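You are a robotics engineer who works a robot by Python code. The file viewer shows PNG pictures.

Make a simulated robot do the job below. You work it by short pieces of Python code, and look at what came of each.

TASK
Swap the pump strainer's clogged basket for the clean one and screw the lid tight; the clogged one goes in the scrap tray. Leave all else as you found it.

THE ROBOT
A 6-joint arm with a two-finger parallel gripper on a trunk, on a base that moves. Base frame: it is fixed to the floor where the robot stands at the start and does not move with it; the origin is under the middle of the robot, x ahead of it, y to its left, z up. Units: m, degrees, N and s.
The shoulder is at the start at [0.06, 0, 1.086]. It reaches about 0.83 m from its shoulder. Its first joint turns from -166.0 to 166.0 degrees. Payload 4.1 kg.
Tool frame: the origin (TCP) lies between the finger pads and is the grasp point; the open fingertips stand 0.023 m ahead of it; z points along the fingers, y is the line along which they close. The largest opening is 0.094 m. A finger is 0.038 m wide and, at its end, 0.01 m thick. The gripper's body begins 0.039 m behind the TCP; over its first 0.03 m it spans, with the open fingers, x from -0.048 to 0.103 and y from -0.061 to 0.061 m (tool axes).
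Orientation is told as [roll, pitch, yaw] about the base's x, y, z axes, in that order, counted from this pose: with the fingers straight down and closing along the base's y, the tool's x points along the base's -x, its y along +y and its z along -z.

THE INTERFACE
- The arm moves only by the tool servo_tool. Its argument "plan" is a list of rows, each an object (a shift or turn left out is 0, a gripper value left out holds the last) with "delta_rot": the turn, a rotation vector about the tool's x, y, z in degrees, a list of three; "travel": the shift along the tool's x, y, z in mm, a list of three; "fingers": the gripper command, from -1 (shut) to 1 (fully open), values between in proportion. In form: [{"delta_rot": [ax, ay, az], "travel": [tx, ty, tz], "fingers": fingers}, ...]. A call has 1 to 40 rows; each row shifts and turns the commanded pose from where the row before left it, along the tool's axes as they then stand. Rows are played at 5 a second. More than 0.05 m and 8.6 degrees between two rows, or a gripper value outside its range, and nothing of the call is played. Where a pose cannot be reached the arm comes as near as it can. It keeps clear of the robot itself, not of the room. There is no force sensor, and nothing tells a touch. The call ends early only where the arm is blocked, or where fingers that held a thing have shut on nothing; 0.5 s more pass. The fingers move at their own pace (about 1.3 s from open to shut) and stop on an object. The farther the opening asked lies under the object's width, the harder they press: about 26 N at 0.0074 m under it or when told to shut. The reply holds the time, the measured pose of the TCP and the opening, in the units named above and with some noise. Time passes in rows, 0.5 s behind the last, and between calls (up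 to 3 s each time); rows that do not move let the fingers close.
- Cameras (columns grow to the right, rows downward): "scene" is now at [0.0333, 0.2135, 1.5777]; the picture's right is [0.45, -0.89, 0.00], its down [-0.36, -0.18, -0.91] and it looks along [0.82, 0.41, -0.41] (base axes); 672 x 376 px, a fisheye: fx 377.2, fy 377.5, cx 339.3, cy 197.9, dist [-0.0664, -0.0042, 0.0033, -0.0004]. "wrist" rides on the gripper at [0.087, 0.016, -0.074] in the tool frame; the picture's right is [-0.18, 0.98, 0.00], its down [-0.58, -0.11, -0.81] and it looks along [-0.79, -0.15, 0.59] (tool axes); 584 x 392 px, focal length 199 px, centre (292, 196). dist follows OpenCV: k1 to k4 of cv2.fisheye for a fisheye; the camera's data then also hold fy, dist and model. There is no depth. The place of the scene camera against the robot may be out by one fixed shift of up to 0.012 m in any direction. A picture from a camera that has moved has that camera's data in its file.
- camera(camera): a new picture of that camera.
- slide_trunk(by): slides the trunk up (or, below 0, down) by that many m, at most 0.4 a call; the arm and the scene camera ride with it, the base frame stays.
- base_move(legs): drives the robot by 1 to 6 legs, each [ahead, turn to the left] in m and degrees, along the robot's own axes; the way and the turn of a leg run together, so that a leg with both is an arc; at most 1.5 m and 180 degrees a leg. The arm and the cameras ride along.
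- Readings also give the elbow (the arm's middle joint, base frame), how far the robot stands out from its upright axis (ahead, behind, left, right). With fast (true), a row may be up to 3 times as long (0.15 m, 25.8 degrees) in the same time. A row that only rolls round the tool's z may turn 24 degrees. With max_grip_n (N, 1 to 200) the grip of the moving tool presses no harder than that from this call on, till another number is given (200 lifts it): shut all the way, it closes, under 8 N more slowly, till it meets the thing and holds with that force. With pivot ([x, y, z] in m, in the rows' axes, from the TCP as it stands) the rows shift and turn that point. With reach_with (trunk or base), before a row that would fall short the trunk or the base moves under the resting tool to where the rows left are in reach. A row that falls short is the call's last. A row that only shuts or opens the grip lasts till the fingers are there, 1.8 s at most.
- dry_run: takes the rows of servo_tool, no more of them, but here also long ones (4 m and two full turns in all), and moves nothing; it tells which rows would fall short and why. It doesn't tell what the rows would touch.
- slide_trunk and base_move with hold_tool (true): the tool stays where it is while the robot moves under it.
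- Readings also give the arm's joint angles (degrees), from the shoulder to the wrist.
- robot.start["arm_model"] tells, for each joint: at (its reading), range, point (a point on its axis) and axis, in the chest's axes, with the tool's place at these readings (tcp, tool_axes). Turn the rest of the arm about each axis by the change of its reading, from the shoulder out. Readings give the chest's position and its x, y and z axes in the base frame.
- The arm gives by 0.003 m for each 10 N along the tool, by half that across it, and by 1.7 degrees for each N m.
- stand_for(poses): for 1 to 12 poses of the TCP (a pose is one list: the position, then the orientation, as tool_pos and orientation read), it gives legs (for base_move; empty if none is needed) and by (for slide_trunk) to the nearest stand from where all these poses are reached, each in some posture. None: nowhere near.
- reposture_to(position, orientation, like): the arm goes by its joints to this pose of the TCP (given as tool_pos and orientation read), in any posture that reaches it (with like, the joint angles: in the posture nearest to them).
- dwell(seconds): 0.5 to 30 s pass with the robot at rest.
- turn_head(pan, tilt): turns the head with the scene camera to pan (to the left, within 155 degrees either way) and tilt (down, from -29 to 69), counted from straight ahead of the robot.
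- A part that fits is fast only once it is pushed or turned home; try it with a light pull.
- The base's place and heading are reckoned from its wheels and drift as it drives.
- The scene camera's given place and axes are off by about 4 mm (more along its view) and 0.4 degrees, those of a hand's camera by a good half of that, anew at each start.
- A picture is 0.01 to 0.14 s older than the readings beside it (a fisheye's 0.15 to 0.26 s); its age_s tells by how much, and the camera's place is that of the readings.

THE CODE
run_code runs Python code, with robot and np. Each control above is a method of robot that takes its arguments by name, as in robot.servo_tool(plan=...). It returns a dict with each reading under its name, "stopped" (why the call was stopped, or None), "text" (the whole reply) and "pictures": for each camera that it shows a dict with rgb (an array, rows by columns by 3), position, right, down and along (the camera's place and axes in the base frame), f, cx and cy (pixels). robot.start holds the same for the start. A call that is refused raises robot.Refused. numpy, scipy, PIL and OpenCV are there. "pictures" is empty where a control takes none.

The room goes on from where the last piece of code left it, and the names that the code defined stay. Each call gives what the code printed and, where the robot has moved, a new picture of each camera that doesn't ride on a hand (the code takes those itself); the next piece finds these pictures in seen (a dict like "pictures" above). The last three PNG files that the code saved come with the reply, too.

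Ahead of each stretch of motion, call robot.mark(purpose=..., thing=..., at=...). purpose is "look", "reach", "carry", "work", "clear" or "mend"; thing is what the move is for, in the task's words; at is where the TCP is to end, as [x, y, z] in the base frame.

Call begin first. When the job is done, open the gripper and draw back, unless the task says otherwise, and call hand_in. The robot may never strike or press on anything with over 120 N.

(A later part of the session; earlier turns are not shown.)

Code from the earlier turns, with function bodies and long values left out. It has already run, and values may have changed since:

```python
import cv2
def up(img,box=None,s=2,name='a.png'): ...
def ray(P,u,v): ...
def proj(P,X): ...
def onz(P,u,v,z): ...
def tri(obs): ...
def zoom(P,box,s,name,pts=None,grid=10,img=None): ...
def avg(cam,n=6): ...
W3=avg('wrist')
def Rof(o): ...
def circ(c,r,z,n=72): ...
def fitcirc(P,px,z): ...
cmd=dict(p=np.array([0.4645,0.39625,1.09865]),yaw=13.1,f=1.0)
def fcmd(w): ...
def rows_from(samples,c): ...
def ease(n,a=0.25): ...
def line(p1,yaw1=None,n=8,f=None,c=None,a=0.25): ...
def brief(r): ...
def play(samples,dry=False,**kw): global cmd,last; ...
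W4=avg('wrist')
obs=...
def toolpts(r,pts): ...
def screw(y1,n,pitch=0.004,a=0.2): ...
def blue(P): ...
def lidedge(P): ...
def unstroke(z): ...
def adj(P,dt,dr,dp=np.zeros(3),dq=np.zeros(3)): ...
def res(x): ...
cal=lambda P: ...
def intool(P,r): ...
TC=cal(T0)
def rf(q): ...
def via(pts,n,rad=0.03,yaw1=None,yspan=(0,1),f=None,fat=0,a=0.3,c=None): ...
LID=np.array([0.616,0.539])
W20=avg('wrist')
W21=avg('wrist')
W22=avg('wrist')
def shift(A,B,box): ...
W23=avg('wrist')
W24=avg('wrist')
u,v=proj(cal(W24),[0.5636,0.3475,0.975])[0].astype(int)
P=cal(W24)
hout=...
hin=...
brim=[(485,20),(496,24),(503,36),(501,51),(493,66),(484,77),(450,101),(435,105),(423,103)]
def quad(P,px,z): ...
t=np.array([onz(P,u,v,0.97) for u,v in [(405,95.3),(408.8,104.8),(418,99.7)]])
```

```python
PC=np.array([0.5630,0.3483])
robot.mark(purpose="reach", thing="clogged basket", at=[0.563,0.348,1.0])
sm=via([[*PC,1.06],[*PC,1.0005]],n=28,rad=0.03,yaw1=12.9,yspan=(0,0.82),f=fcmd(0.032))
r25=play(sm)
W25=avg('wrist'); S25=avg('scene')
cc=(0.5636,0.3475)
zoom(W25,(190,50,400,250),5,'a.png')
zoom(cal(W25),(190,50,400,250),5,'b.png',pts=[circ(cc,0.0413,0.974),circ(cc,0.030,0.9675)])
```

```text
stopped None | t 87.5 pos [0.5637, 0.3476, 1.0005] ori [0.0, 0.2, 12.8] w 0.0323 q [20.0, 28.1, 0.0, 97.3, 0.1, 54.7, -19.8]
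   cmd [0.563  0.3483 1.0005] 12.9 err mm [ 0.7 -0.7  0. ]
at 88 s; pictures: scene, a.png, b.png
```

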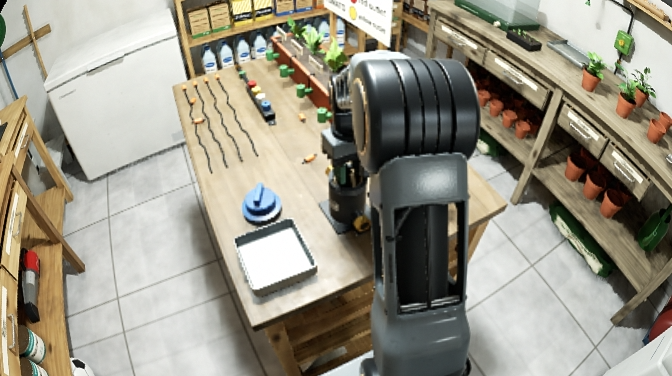

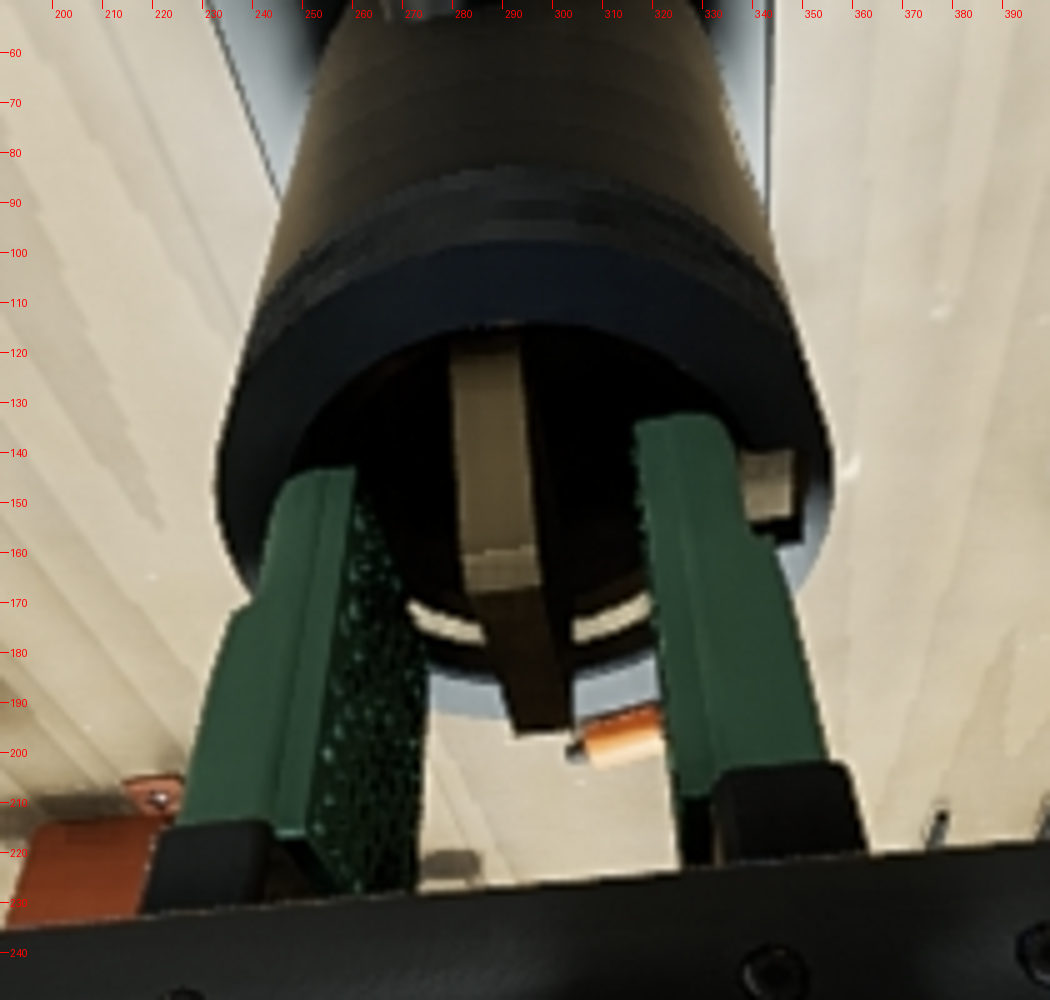

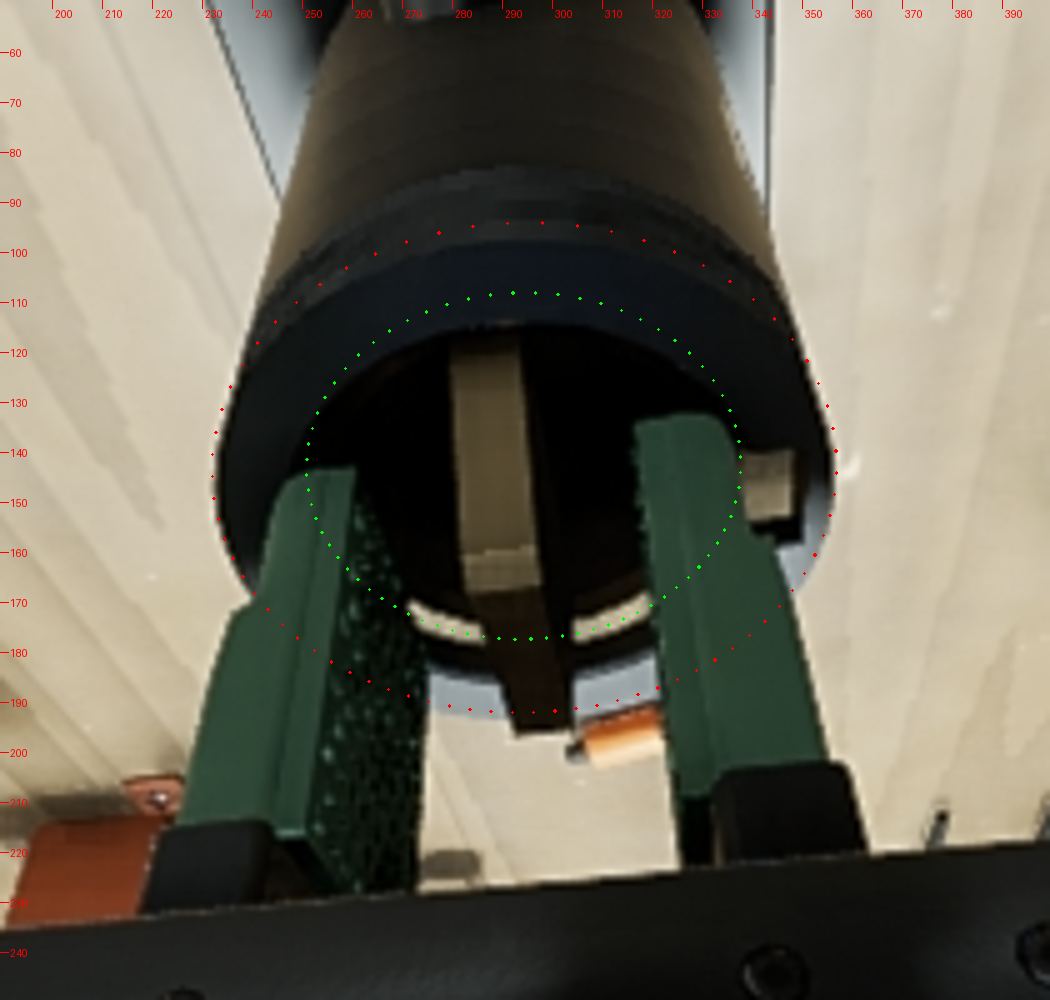

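```python
r26=play([(cmd['p'],cmd['yaw'],-1)])
W26=avg('wrist'); S26=avg('scene')
zoom(W26,(190,50,400,250),5,'a.png')
assert 0.004<r26['gripper_width']<0.012
robot.mark(purpose="carry", thing="clogged basket (out of the pump, to the scrap tray)", at=[0.474,0.533,0.986])
r27=play(line([*PC,1.122],n=11,a=0.35))
W27=avg('wrist'); S27=avg('scene')
zoom(W27,(150,0,440,260),4,'b.png')
zoom(S27,(290,80,400,250),6,'c.png')
for k,o in dict(FLtop=[(W3,433.5,109.5),(W4,94.5,103)],FRtop=[(W3,341.5,121),(W4,185,84)]).items(): print(k,tri([(cal(a),u,v) for a,u,v in o]))
print(onz(cal(W3),426,97.5,0.863),onz(cal(W3),343,109,0.863),onz(cal(W4),168,160.5,0.863))
```

```text
stopped None | t 88.5 pos [0.5637, 0.3477, 1.0004] ori [0.0, 0.2, 12.8] w 0.0077 q [20.0, 28.1, 0.0, 97.3, 0.1, 54.7, -19.8]
   cmd [0.563  0.3483 1.0005] 12.9 err mm [ 0.7 -0.6 -0.1]
stopped stopped in row 8: the held thing left the tool; the commanded pose is now the measured one | t 90.4 pos [0.5641, 0.3479, 1.0891] ori [0.0, 0.2, 12.8] w 0.0003 q [20.0, 21.8, 0.0, 90.8, 0.1, 67.5, -19.7]
   cmd [0.563  0.3483 1.122 ] 12.9 err mm [  1.1  -0.4 -32.9]
FLtop (array([0.52643188, 0.6077551 , 0.89512155]), [0.0008, 0.0008])
FRtop (array([0.55258693, 0.47686187, 0.89399256]), [0.0007, 0.0007])
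[0.52526958 0.60948186 0.863     ] [0.54986031 0.48271577 0.863     ] [0.39353471 0.58533728 0.863     ]
at 90 s; pictures: scene, a.png, b.png, c.png
```

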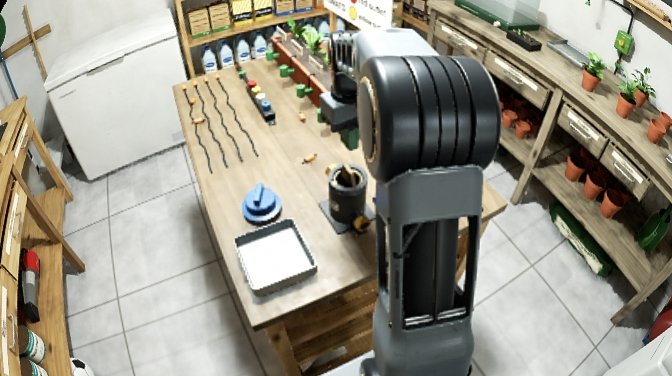

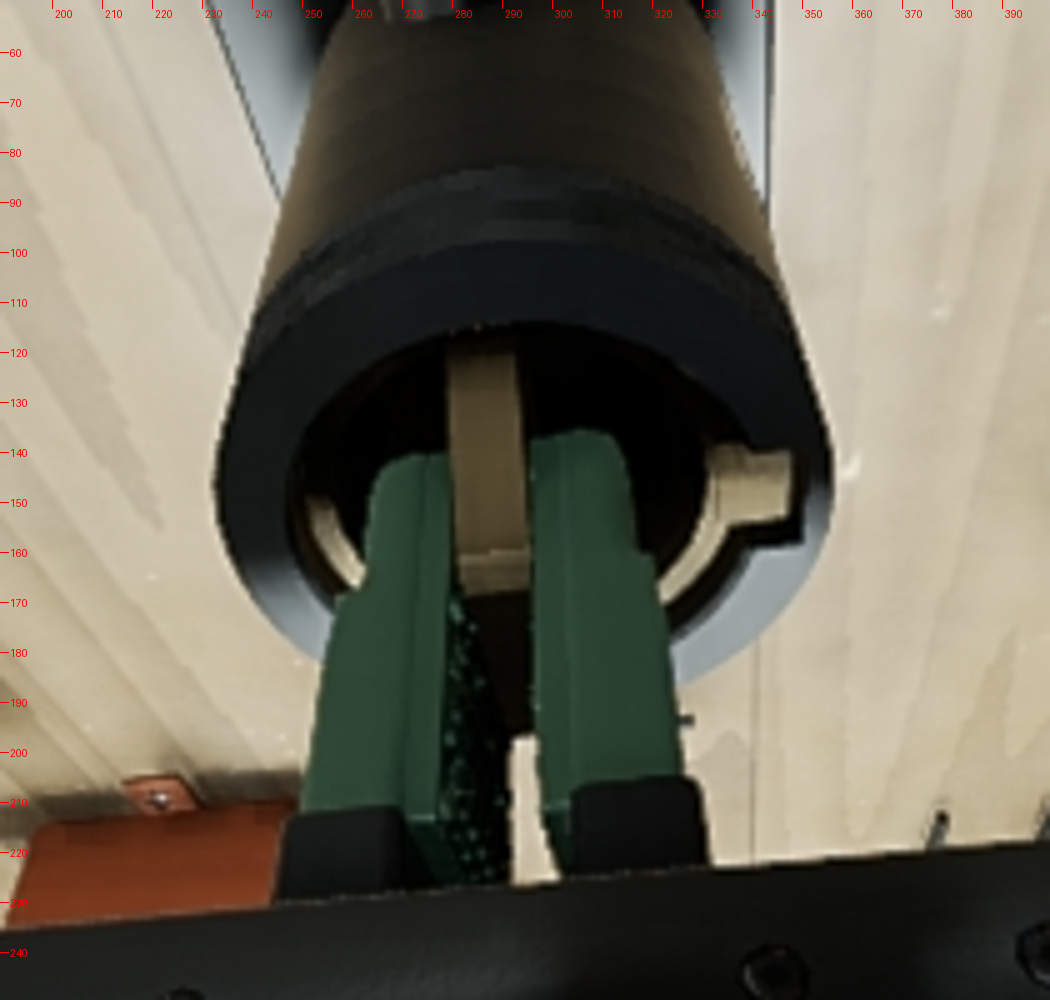

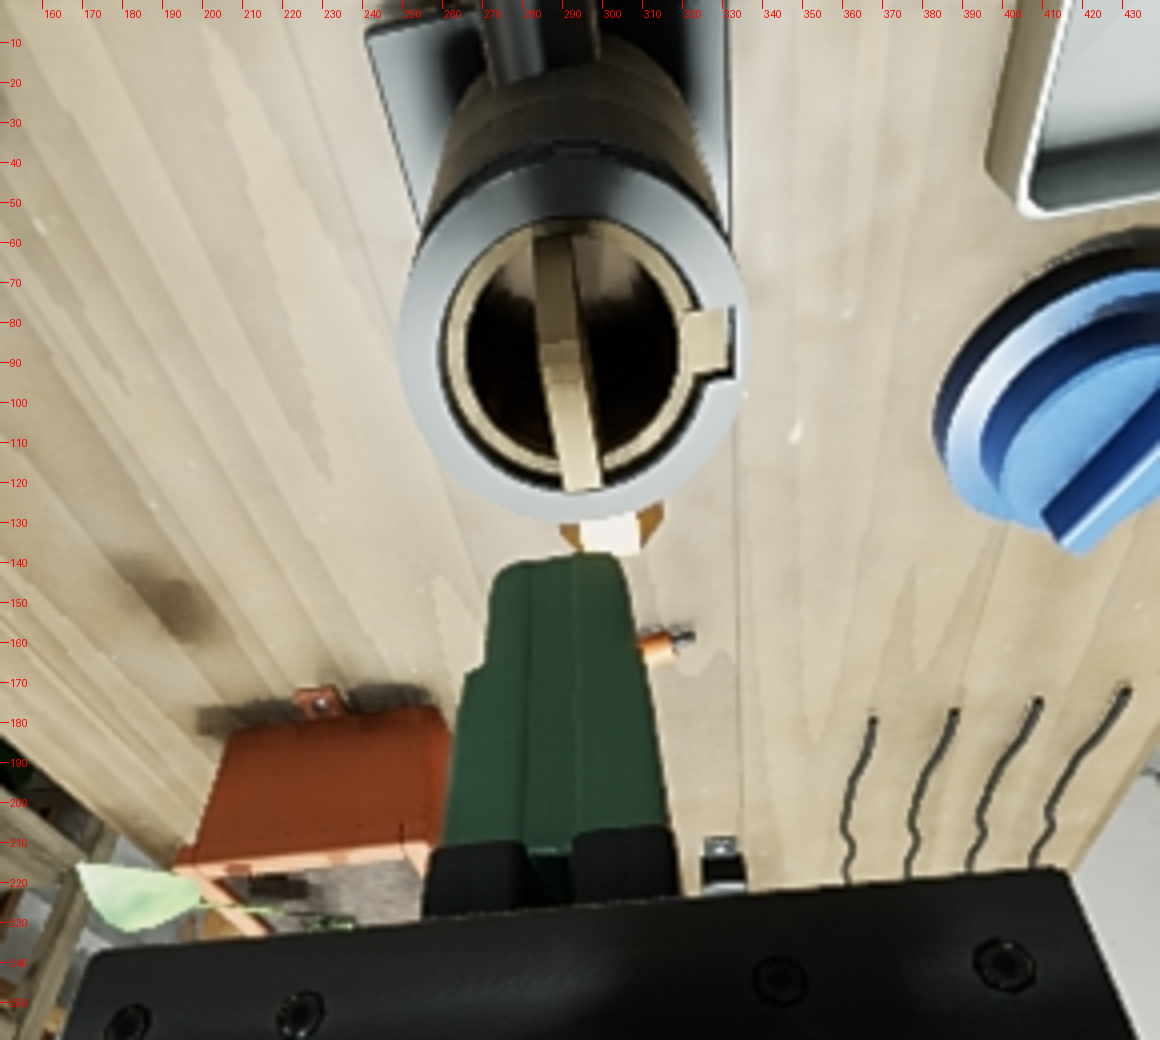

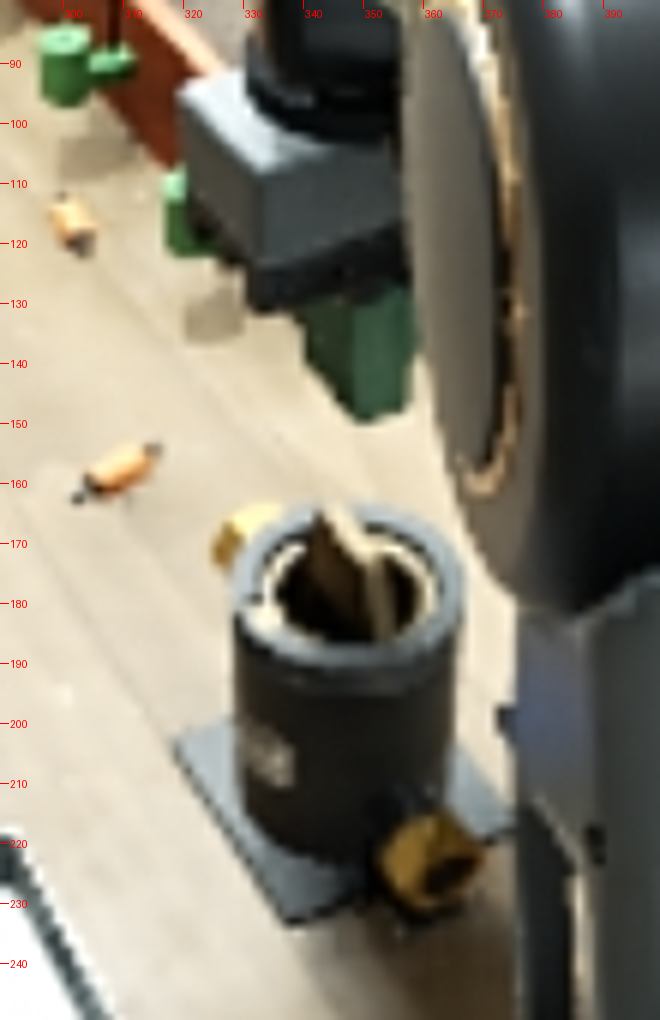

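```python
print(r27['text'])
cmd=dict(p=np.array([0.5638,0.3479,1.0891]),yaw=12.8,f=-1)
P=cal(W27)
zoom(W27,(240,30,345,140),10,'a.png',grid=5)
g=lambda P:(255*(P['rgb']/255.)**0.5)
zoom(W25,(225,90,365,205),8,'b.png',img=g(W25))
zoom(W26,(225,90,365,205),8,'c.png',img=g(W26))
print('housing',shift(W25,W26,(225,60,260,130)),'tab',shift(W25,W26,(343,137,353,156)),'fin low',shift(W25,W26,(272,116,300,134)))
```

```text
time: 90.4
tool_pos: [0.5641, 0.3479, 1.0891]
orientation: [0.0, 0.2, 12.8]
gripper_width: 0.0003
joint angles: [20.0, 21.8, 0.0, 90.8, 0.1, 67.5, -19.7]
elbow: [0.2426, 0.3881, 1.3662]
joints allow a turn about the tool's z of: [190.0, -150.0]
trunk travel left (down, up): [-0.516, 0.074]
robot x, y, heading: [0.0318, 0.3898, 13.1]
stands out: [0.554, 0.262, 0.268, 0.268]
chest position: [0.0341, 0.3913, 1.0861]
chest axes: [[0.9741, 0.2261, -0.0001], [-0.2261, 0.9741, 0.0], [0.0001, 0.0, 1.0]]
head pan, tilt: [-28.1, 48.1]
stopped in row 8: the held thing left the tool; the commanded pose is now the measured one
housing [-0.04 -0.08  1.  ] tab [-0.24  0.06  0.94] fin low [-0.96  0.47  0.99]
at 90 s; pictures: a.png, b.png, c.png
```

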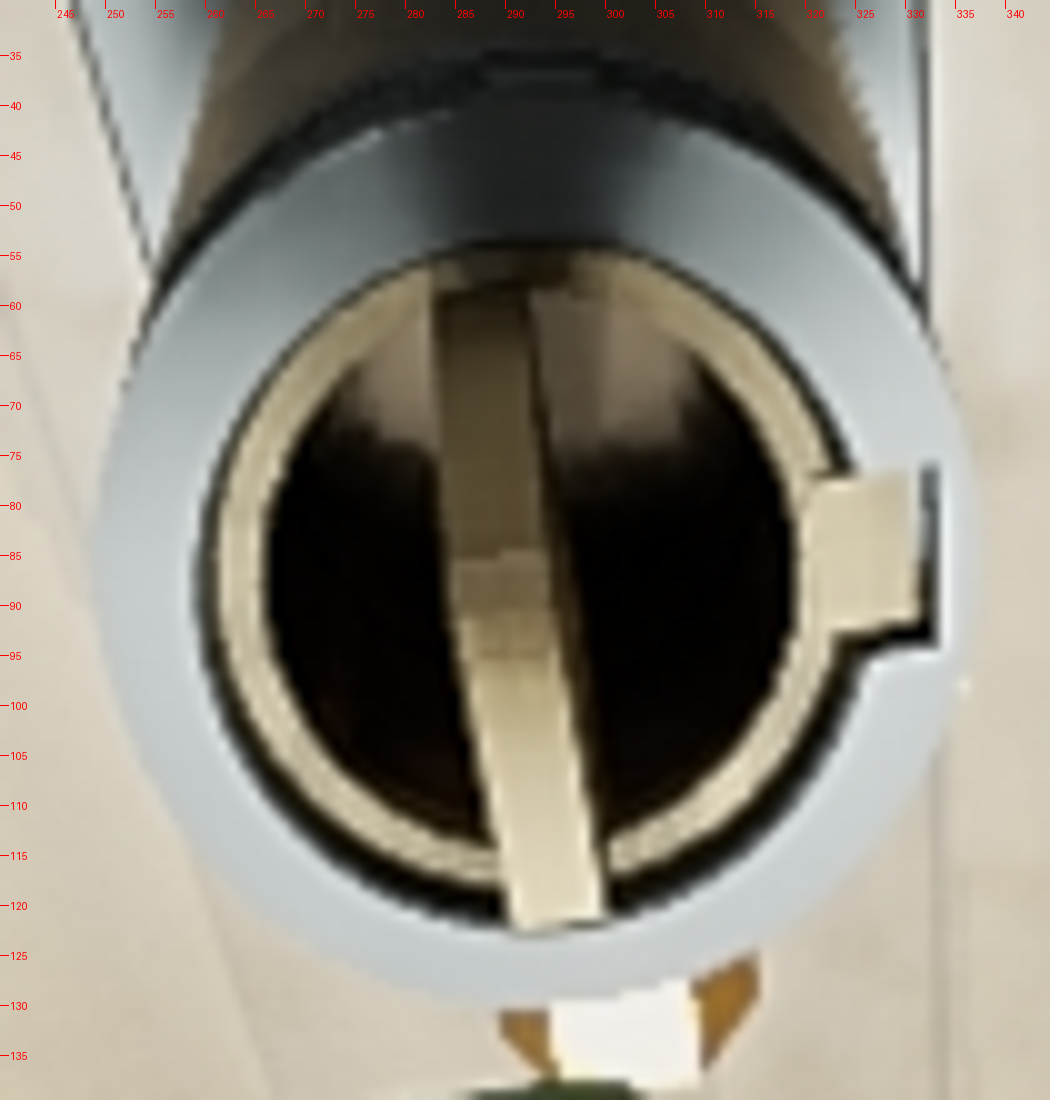

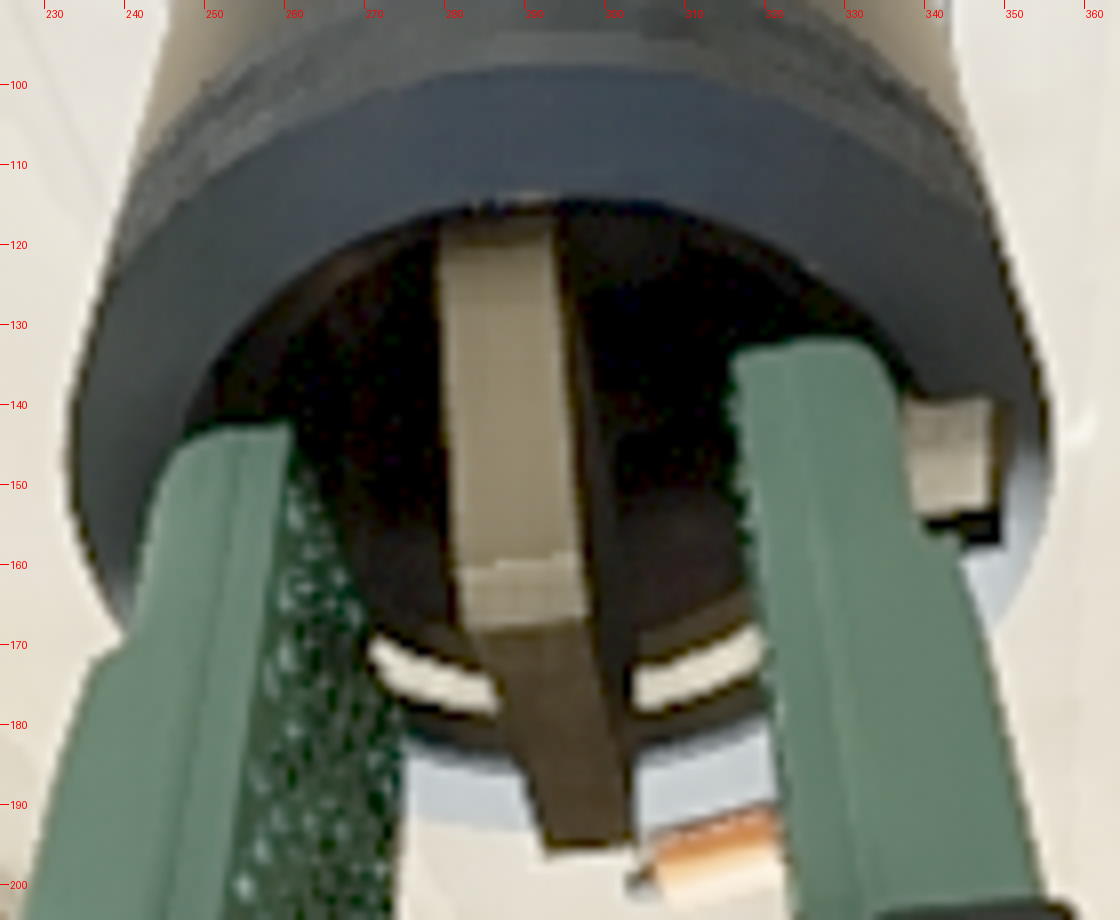

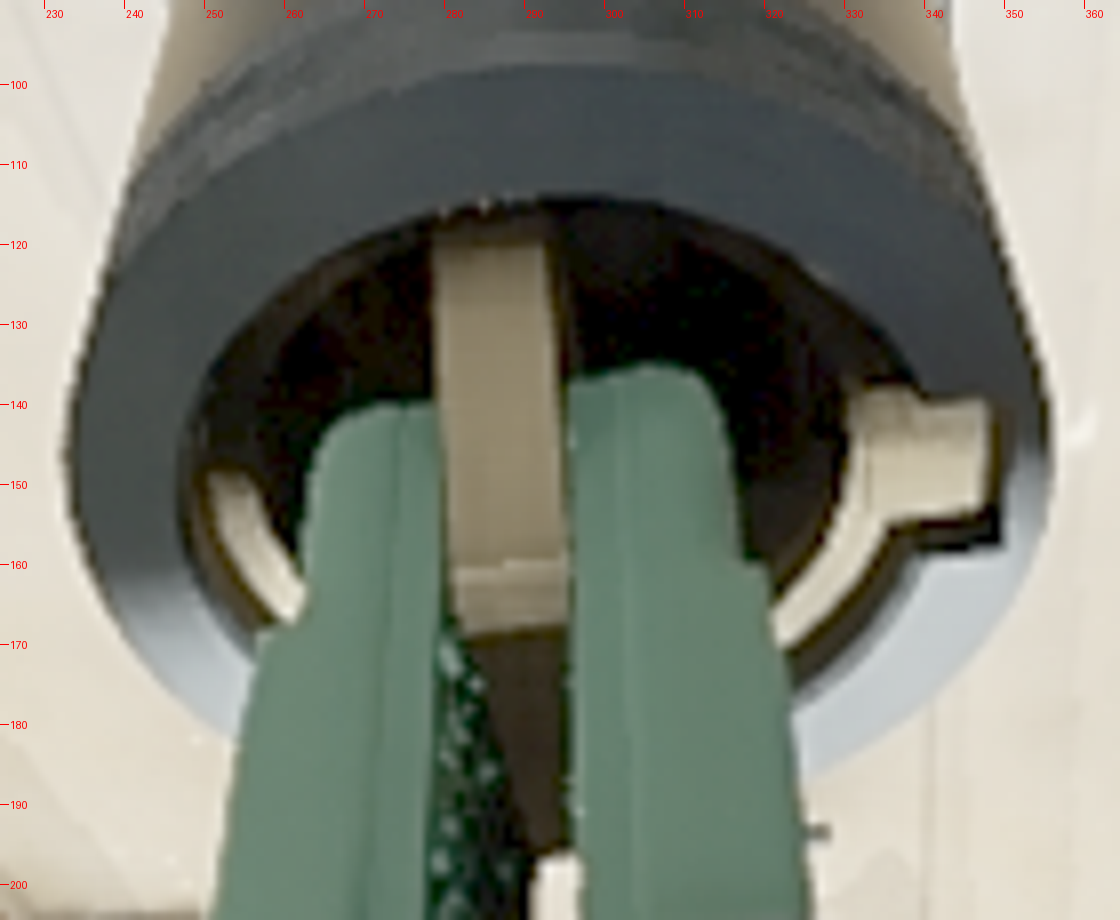

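```python
robot.mark(purpose="mend", thing="clogged basket (grip anew, deeper)", at=[0.563,0.348,0.9945])
PC=np.array([0.5633,0.3483])
sm=line([*PC,0.9945],12.8,n=9,f=fcmd(0.024),a=0.35)
r28=play(sm)
W28=avg('wrist')
r29=play([(cmd['p'],cmd['yaw'],-1)])
W29=avg('wrist')
zoom(W29,(225,90,365,225),7,'a.png',img=g(W29))
print('housing',shift(W28,W29,(225,60,260,130)),'fin low',shift(W28,W29,(272,122,300,140)))
robot.mark(purpose="work", thing="clogged basket (ease it out of its seat)", at=[0.563,0.348,1.003])
r30=play([([*PC,0.9945+0.001*k],12.8,None) for k in (1,2,3,4,5,6,7,8)])
W30=avg('wrist')
zoom(W30,(225,90,365,225),7,'b.png',img=g(W30))
print('housing',shift(W29,W30,(225,60,260,130)),'fin low',shift(W29,W30,(272,122,300,134)))
```

```text
stopped None | t 92.4 pos [0.5639, 0.3496, 0.9931] ori [0.0, 0.2, 12.8] w 0.0242 q [19.8, 28.7, 0.0, 97.9, 0.1, 53.6, -19.6]
   cmd [0.5633 0.3483 0.9945] 12.8 err mm [ 0.6  1.3 -1.4]
stopped None | t 93.4 pos [0.5639, 0.3495, 0.9931] ori [0.0, 0.2, 12.8] w 0.0075 q [19.8, 28.7, 0.0, 97.9, 0.1, 53.6, -19.6]
   cmd [0.5633 0.3483 0.9945] 12.8 err mm [ 0.6  1.2 -1.4]
housing [ 0.13 -0.02  1.  ] fin low [ 2.36 -1.17  0.93]
stopped None | t 95.3 pos [0.5627, 0.349, 1.0012] ori [0.0, 0.2, 12.8] w 0.0074 q [19.9, 27.9, 0.0, 97.5, 0.1, 54.7, -19.6]
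   cmd [0.5633 0.3483 1.0025] 12.8 err mm [-0.6  0.7 -1.3]
housing [ 1.08 -4.25  1.  ] fin low [0.06 1.04 0.63]
at 95 s; pictures: scene, a.png, b.png
```

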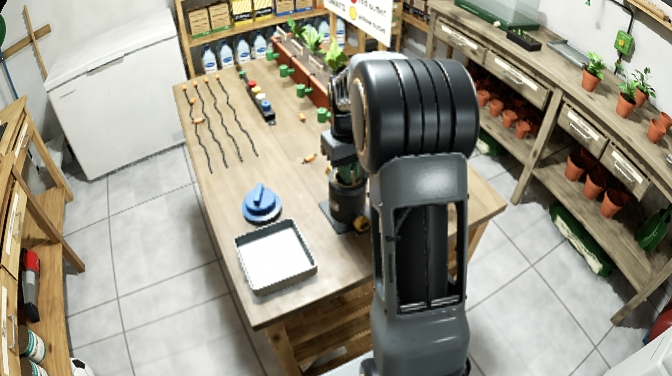

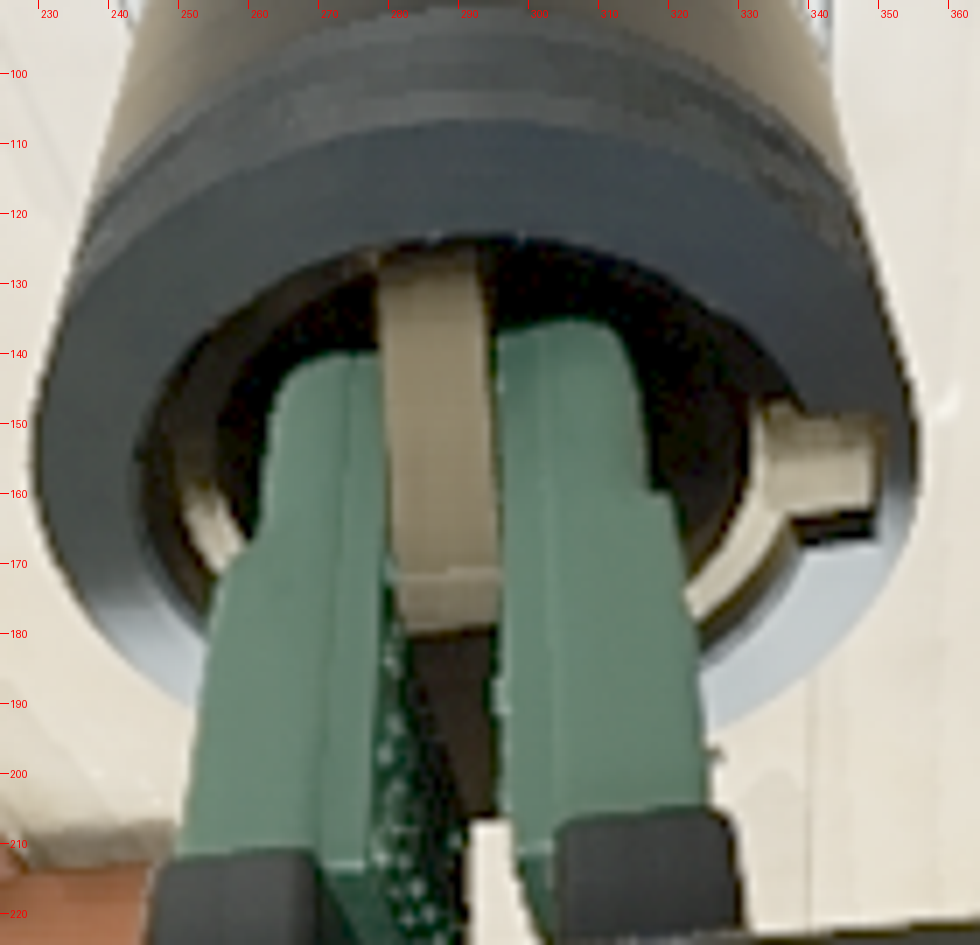

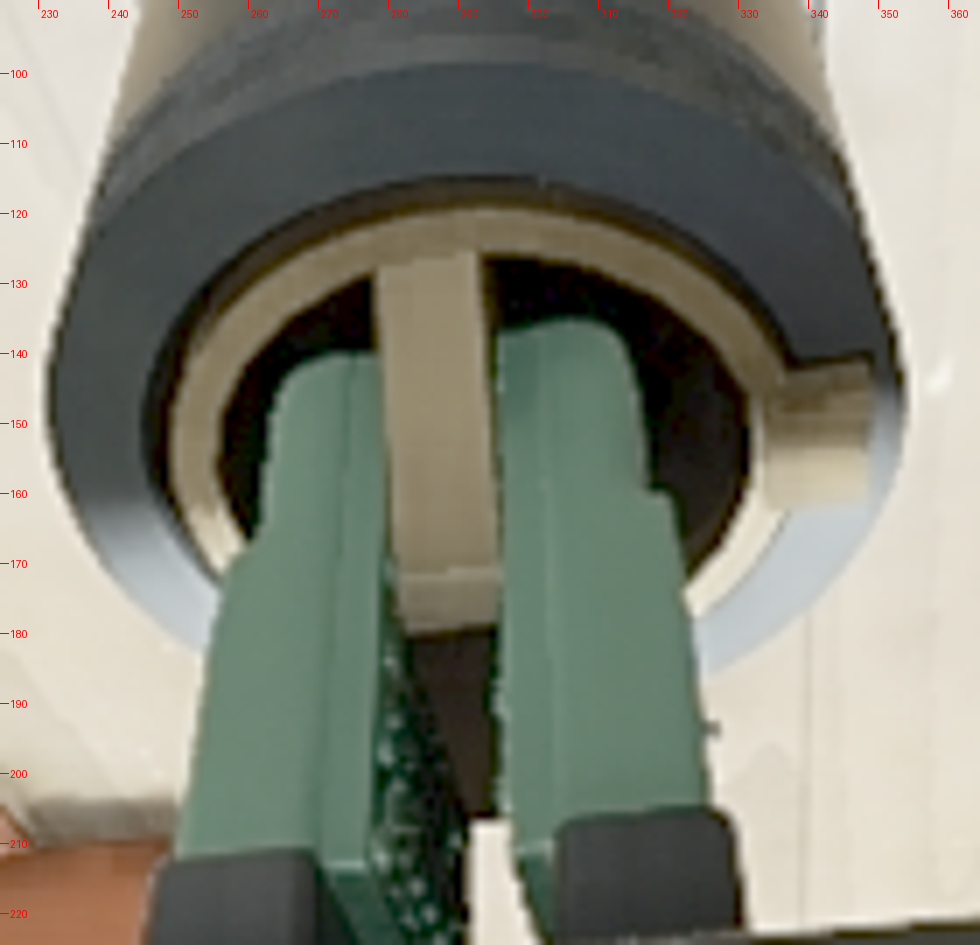

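```python
cmd['p']=cmd['p']+np.array([0,0.0009,-0.0013])
PC=np.array([0.5637,0.3482])
robot.mark(purpose="carry", thing="clogged basket (out of the pump, to the scrap tray)", at=[0.472,0.534,0.98])
for k,z in enumerate((1.03,1.06,1.115)):
    r=play(line([*PC,z],n=8,a=0.25))
    Wk=avg('wrist'); zoom(Wk,(205,30,385,225),5,'abc'[k]+'.png',img=g(Wk))
    sh=shift(W30,Wk,(272,122,300,134)); print('fin',sh)
    if r['stopped'] or abs(r['tool_pos'][2]-z)>0.003 or abs(sh[1])>1.5: break
r31=r; W31=Wk; S31=avg('scene')
```

```text
stopped None | t 97.3 pos [0.5625, 0.3478, 1.0312] ori [0.1, 0.2, 12.8] w 0.0074 q [20.1, 25.5, 0.0, 95.6, 0.1, 59.0, -19.8]
   cmd [0.5637 0.3482 1.03  ] 12.8 err mm [-1.2 -0.4  1.2]
fin [0.08 0.35 0.89]
stopped None | t 99.3 pos [0.5635, 0.3466, 1.0601] ori [0.1, 0.2, 12.8] w 0.0074 q [20.1, 23.4, 0.0, 93.3, 0.1, 63.5, -19.9]
   cmd [0.5637 0.3482 1.06  ] 12.8 err mm [-0.2 -1.6  0.1]
fin [0.08 0.38 0.88]
stopped None | t 101.1 pos [0.5638, 0.3475, 1.1164] ori [0.0, 0.2, 12.8] w 0.0074 q [20.1, 20.5, 0.0, 87.9, 0.1, 71.6, -19.8]
   cmd [0.5637 0.3482 1.115 ] 12.8 err mm [ 0.1 -0.7  1.4]
fin [0.08 0.46 0.87]
at 101 s; pictures: scene, a.png, b.png, c.png
```

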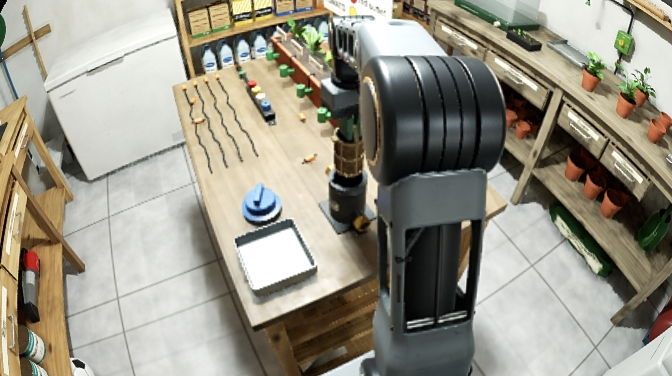

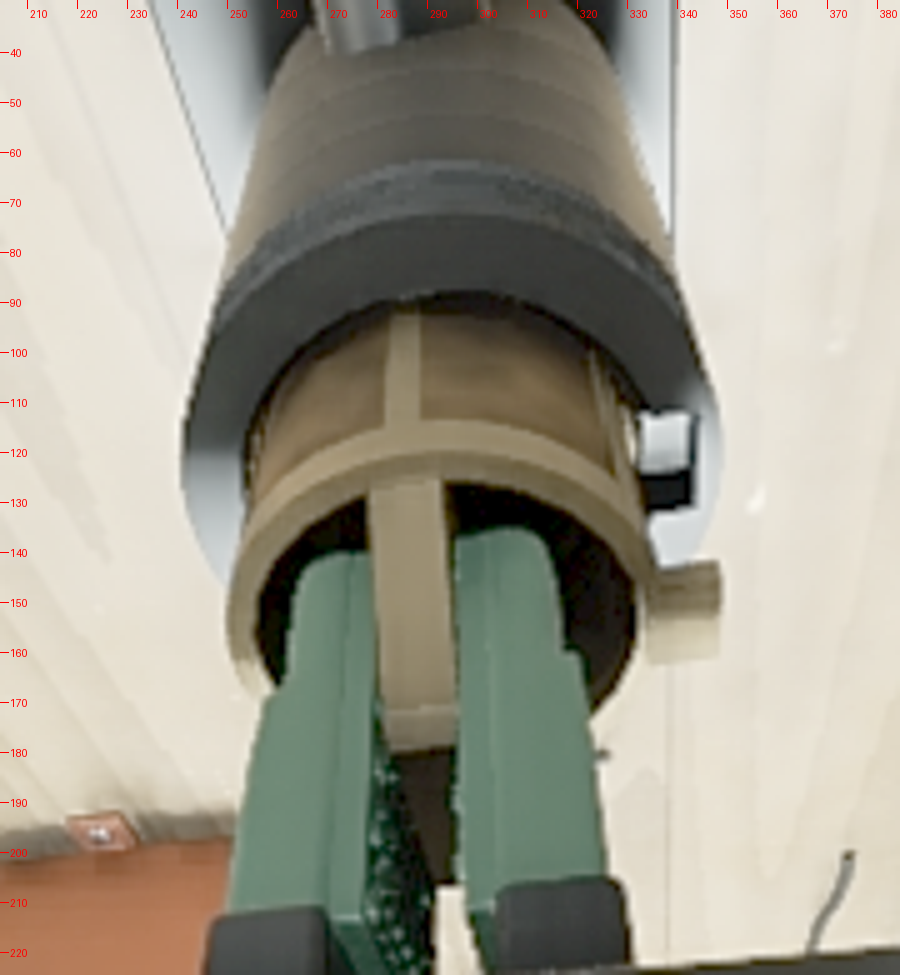

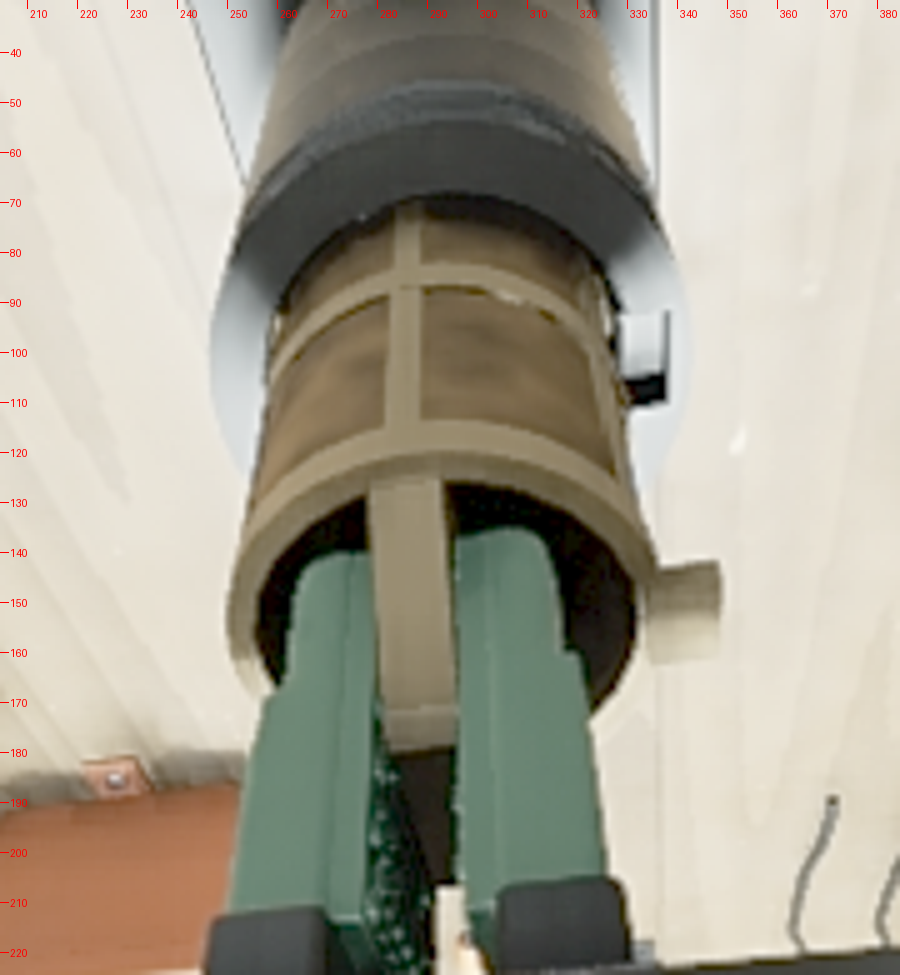

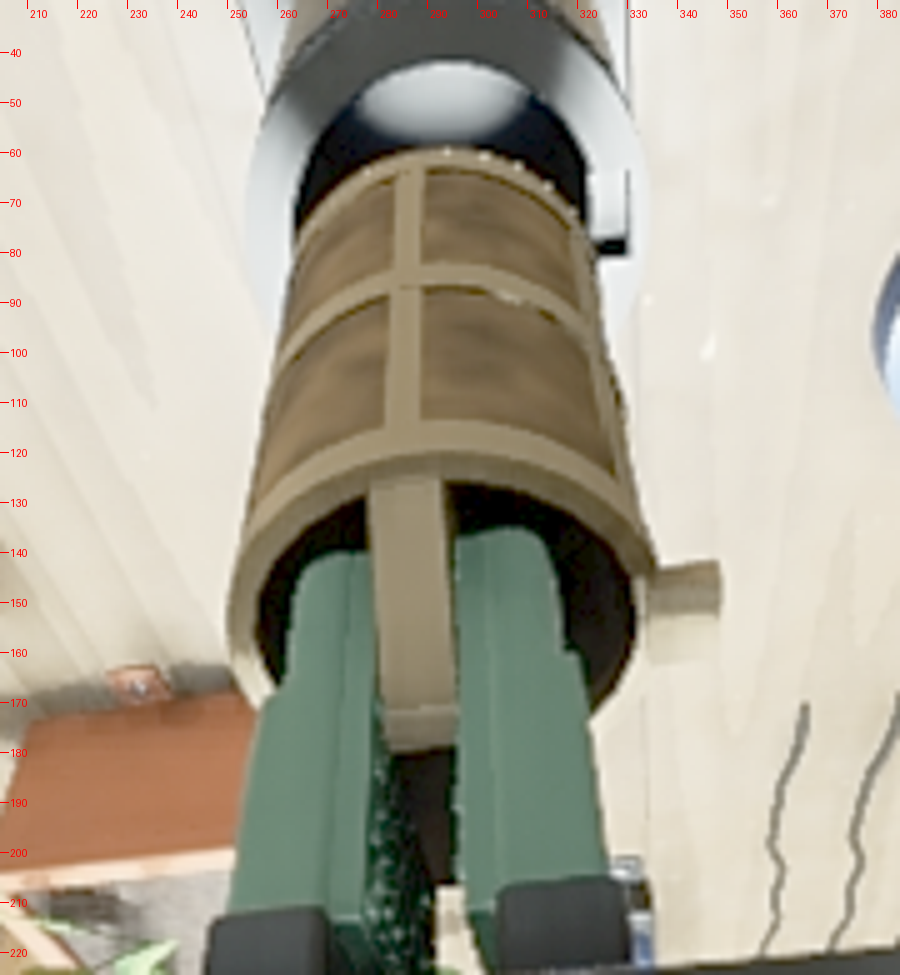

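```python
orim=[(249.3,152),(252,141),(260,130),(274,122),(293,119),(310,122),(325,130),(334,141),(253,165)]
obot=[(266,73),(272,66),(281,61),(293,59),(305,61),(314,66),(320,73)]
for z in (0.024,0.026,0.028): print('rim',z,fitcirc(TC,orim,z))
for z in (0.11,0.115,0.12): print('bot',z,fitcirc(TC,obot,z), onz(TC,293,59,z).round(4))
TR=np.array([0.4717,0.534])
robot.mark(purpose="carry", thing="clogged basket (to the scrap tray)", at=[0.472,0.534,0.979])
r32=play(via([[0.525,0.43,1.115],[*TR,1.085],[*TR,0.984]],n=16,rad=0.05))
W32=avg('wrist'); S32=avg('scene')
zoom(W32,(0,0,584,392),2.2,'a.png',grid=50)
zoom(S32,(210,160,350,310),6,'b.png')
```

```text
rim 0.024 (array([ 0.0005, -0.0003,  0.0288]), 0.00012)
rim 0.026 (array([-0.0013, -0.0006,  0.0293]), 0.00013)
rim 0.028 (array([-0.0031, -0.001 ,  0.0299]), 0.00013)
bot 0.11 (array([-0.002 , -0.0004,  0.0308]), 0.00013) [0.0281 0.0052 0.11  ]
bot 0.115 (array([-0.0045, -0.0008,  0.0316]), 0.00013) [0.0264 0.0049 0.115 ]
bot 0.12 (array([-0.007 , -0.0013,  0.0324]), 0.00013) [0.0247 0.0046 0.12  ]
stopped None | t 104.7 pos [0.4701, 0.5336, 0.9834] ori [0.2, 0.1, 12.7] w 0.0074 q [-5.7, 18.3, 0.0, 115.8, 0.2, 46.0, 5.9]
   cmd [0.4717 0.534  0.984 ] 12.8 err mm [-1.6 -0.4 -0.6]
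at 105 s; pictures: scene, a.png, b.png
```

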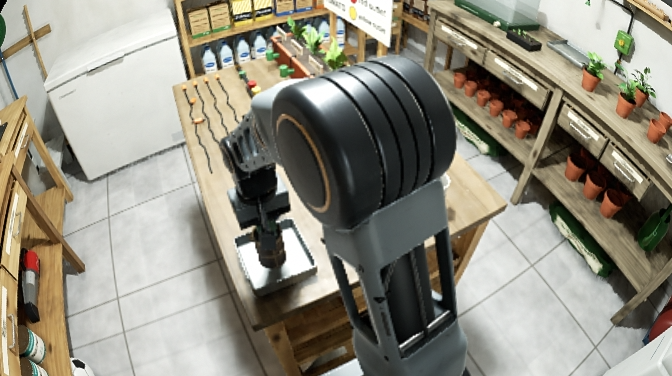

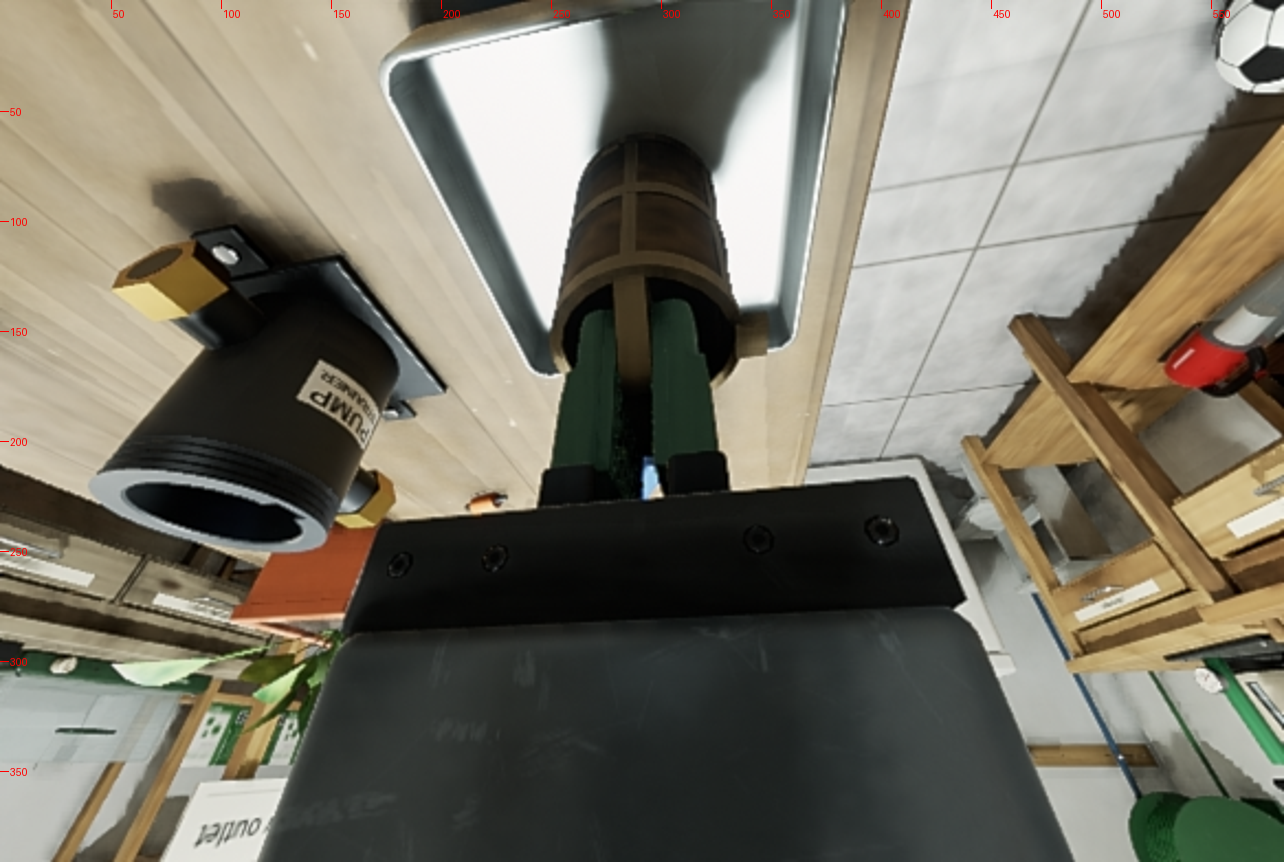

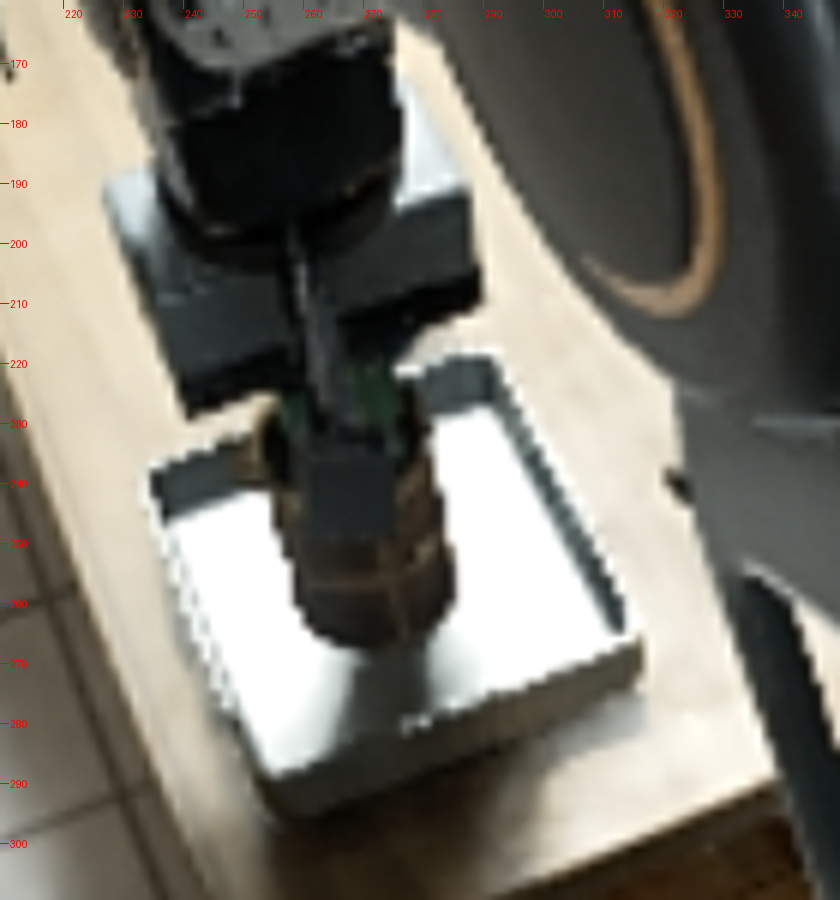

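```python
r33=play([([*TR,z],12.8,None) for z in (0.980,0.9765,0.974,0.972)])
W33=avg('wrist')
def mv(A,B,box,z):
    s=shift(A,B,box); u,v=(box[0]+box[2]-1)/2,(box[1]+box[3]-1)/2; X=onz(cal(A),u,v,z)
    d=proj(cal(A),X+[0,0,0.01])[0]-[u,v]; return s, 'drop mm',round(float(s[:2]@d/(d@d)*10),1)
print(mv(W32,W33,(95,108,111,124),0.866), mv(W32,W33,(192,168,210,186),0.867),'basket in hand',shift(W32,W33,(262,110,320,134)))
zoom(W33,(150,0,440,260),3.5,'a.png',img=g(W33))
```

```text
stopped None | t 105.5 pos [0.4709, 0.5331, 0.9772] ori [0.1, 0.1, 12.9] w 0.0074 q [-5.7, 19.4, 0.0, 116.0, 0.1, 44.8, 5.9]
   cmd [0.4717 0.534  0.972 ] 12.8 err mm [-0.8 -0.9  5.2]
(array([-4.37,  3.34,  0.96]), 'drop mm', 7.1) (array([-0.87,  3.7 ,  0.98]), 'drop mm', 6.7) basket in hand [0.08 0.08 0.98]
at 106 s; pictures: scene, a.png
```

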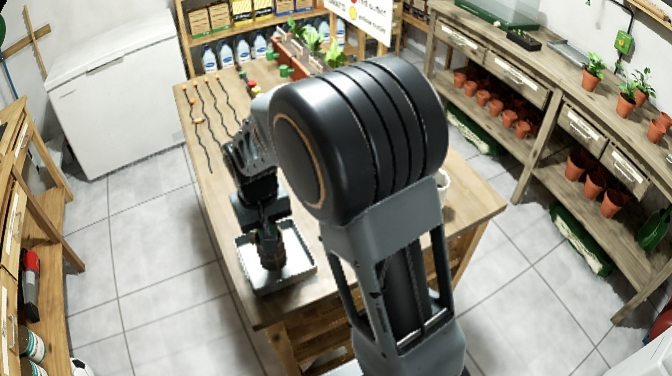

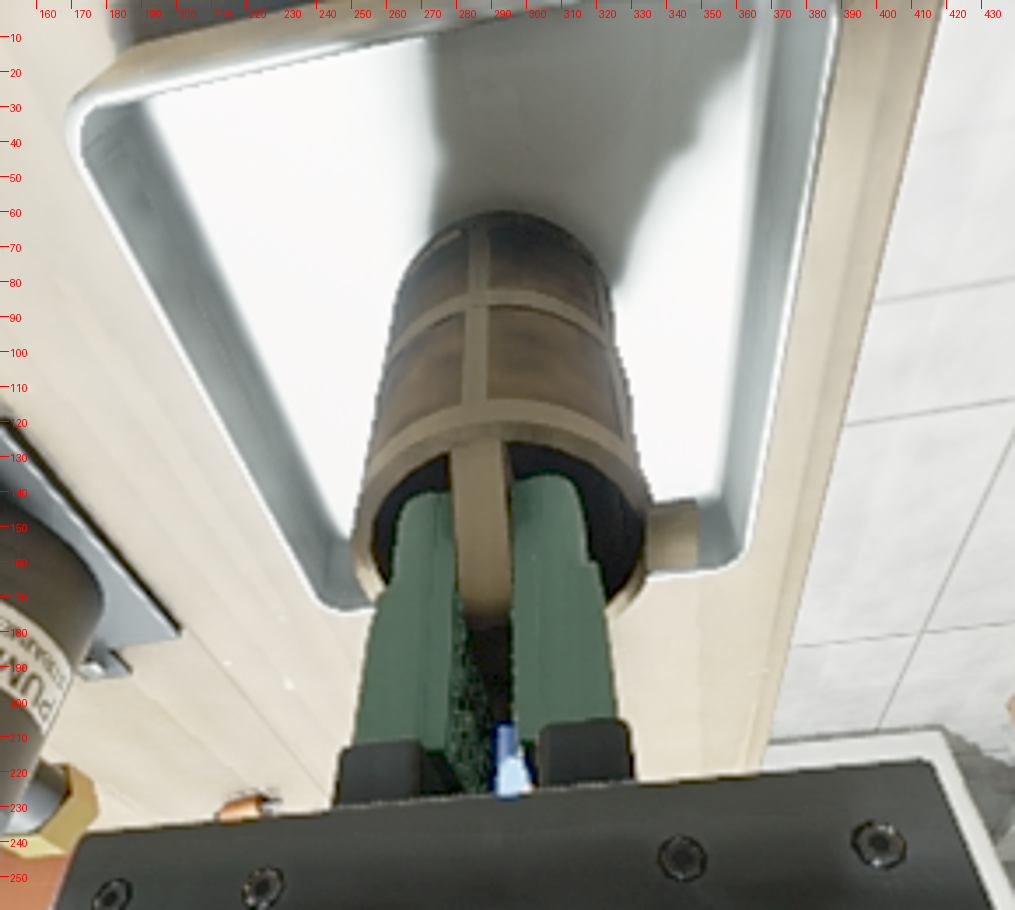

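```python
robot.mark(purpose="clear", thing="clogged basket", at=[0.472,0.534,1.03])
r=play([([*TR,0.977],12.8,None),([*TR,0.977],12.8,fcmd(0.026))])
Wk=avg('wrist',3); print('basket shift on release',shift(W33,Wk,(262,60,320,126)))
CB=np.array([0.5315,0.1495])
robot.mark(purpose="reach", thing="clean basket", at=[0.5315,0.1495,0.976])
r34=play(via([[*TR,1.055],[*CB,1.055],[*CB,1.012]],n=19,rad=0.035,yaw1=30.6,yspan=(0.3,0.9)))
W34=avg('wrist'); S34=avg('scene')
zoom(W34,(0,0,584,392),2.2,'a.png',grid=50)
zoom(cal(W34),(235,30,355,175),7,'b.png',pts=[circ(CB,0.0295,0.950)])
```

```text
stopped None | t 106.6 pos [0.4712, 0.5331, 0.9773] ori [0.1, 0.1, 12.9] w 0.0267 q [-5.7, 19.1, 0.0, 116.0, 0.1, 45.0, 5.9]
   cmd [0.4717 0.534  0.977 ] 12.8 err mm [-0.5 -0.9  0.3]
basket shift on release [ 0.14 -0.82  1.  ]
stopped None | t 110.9 pos [0.5314, 0.1493, 1.0117] ori [0.0, 0.0, 30.7] w 0.0267 q [43.4, 32.8, 0.0, 87.8, 0.0, 59.5, -61.0]
   cmd [0.5315 0.1495 1.012 ] 30.6 err mm [-0.1 -0.2 -0.3]
at 111 s; pictures: scene, a.png, b.png
```

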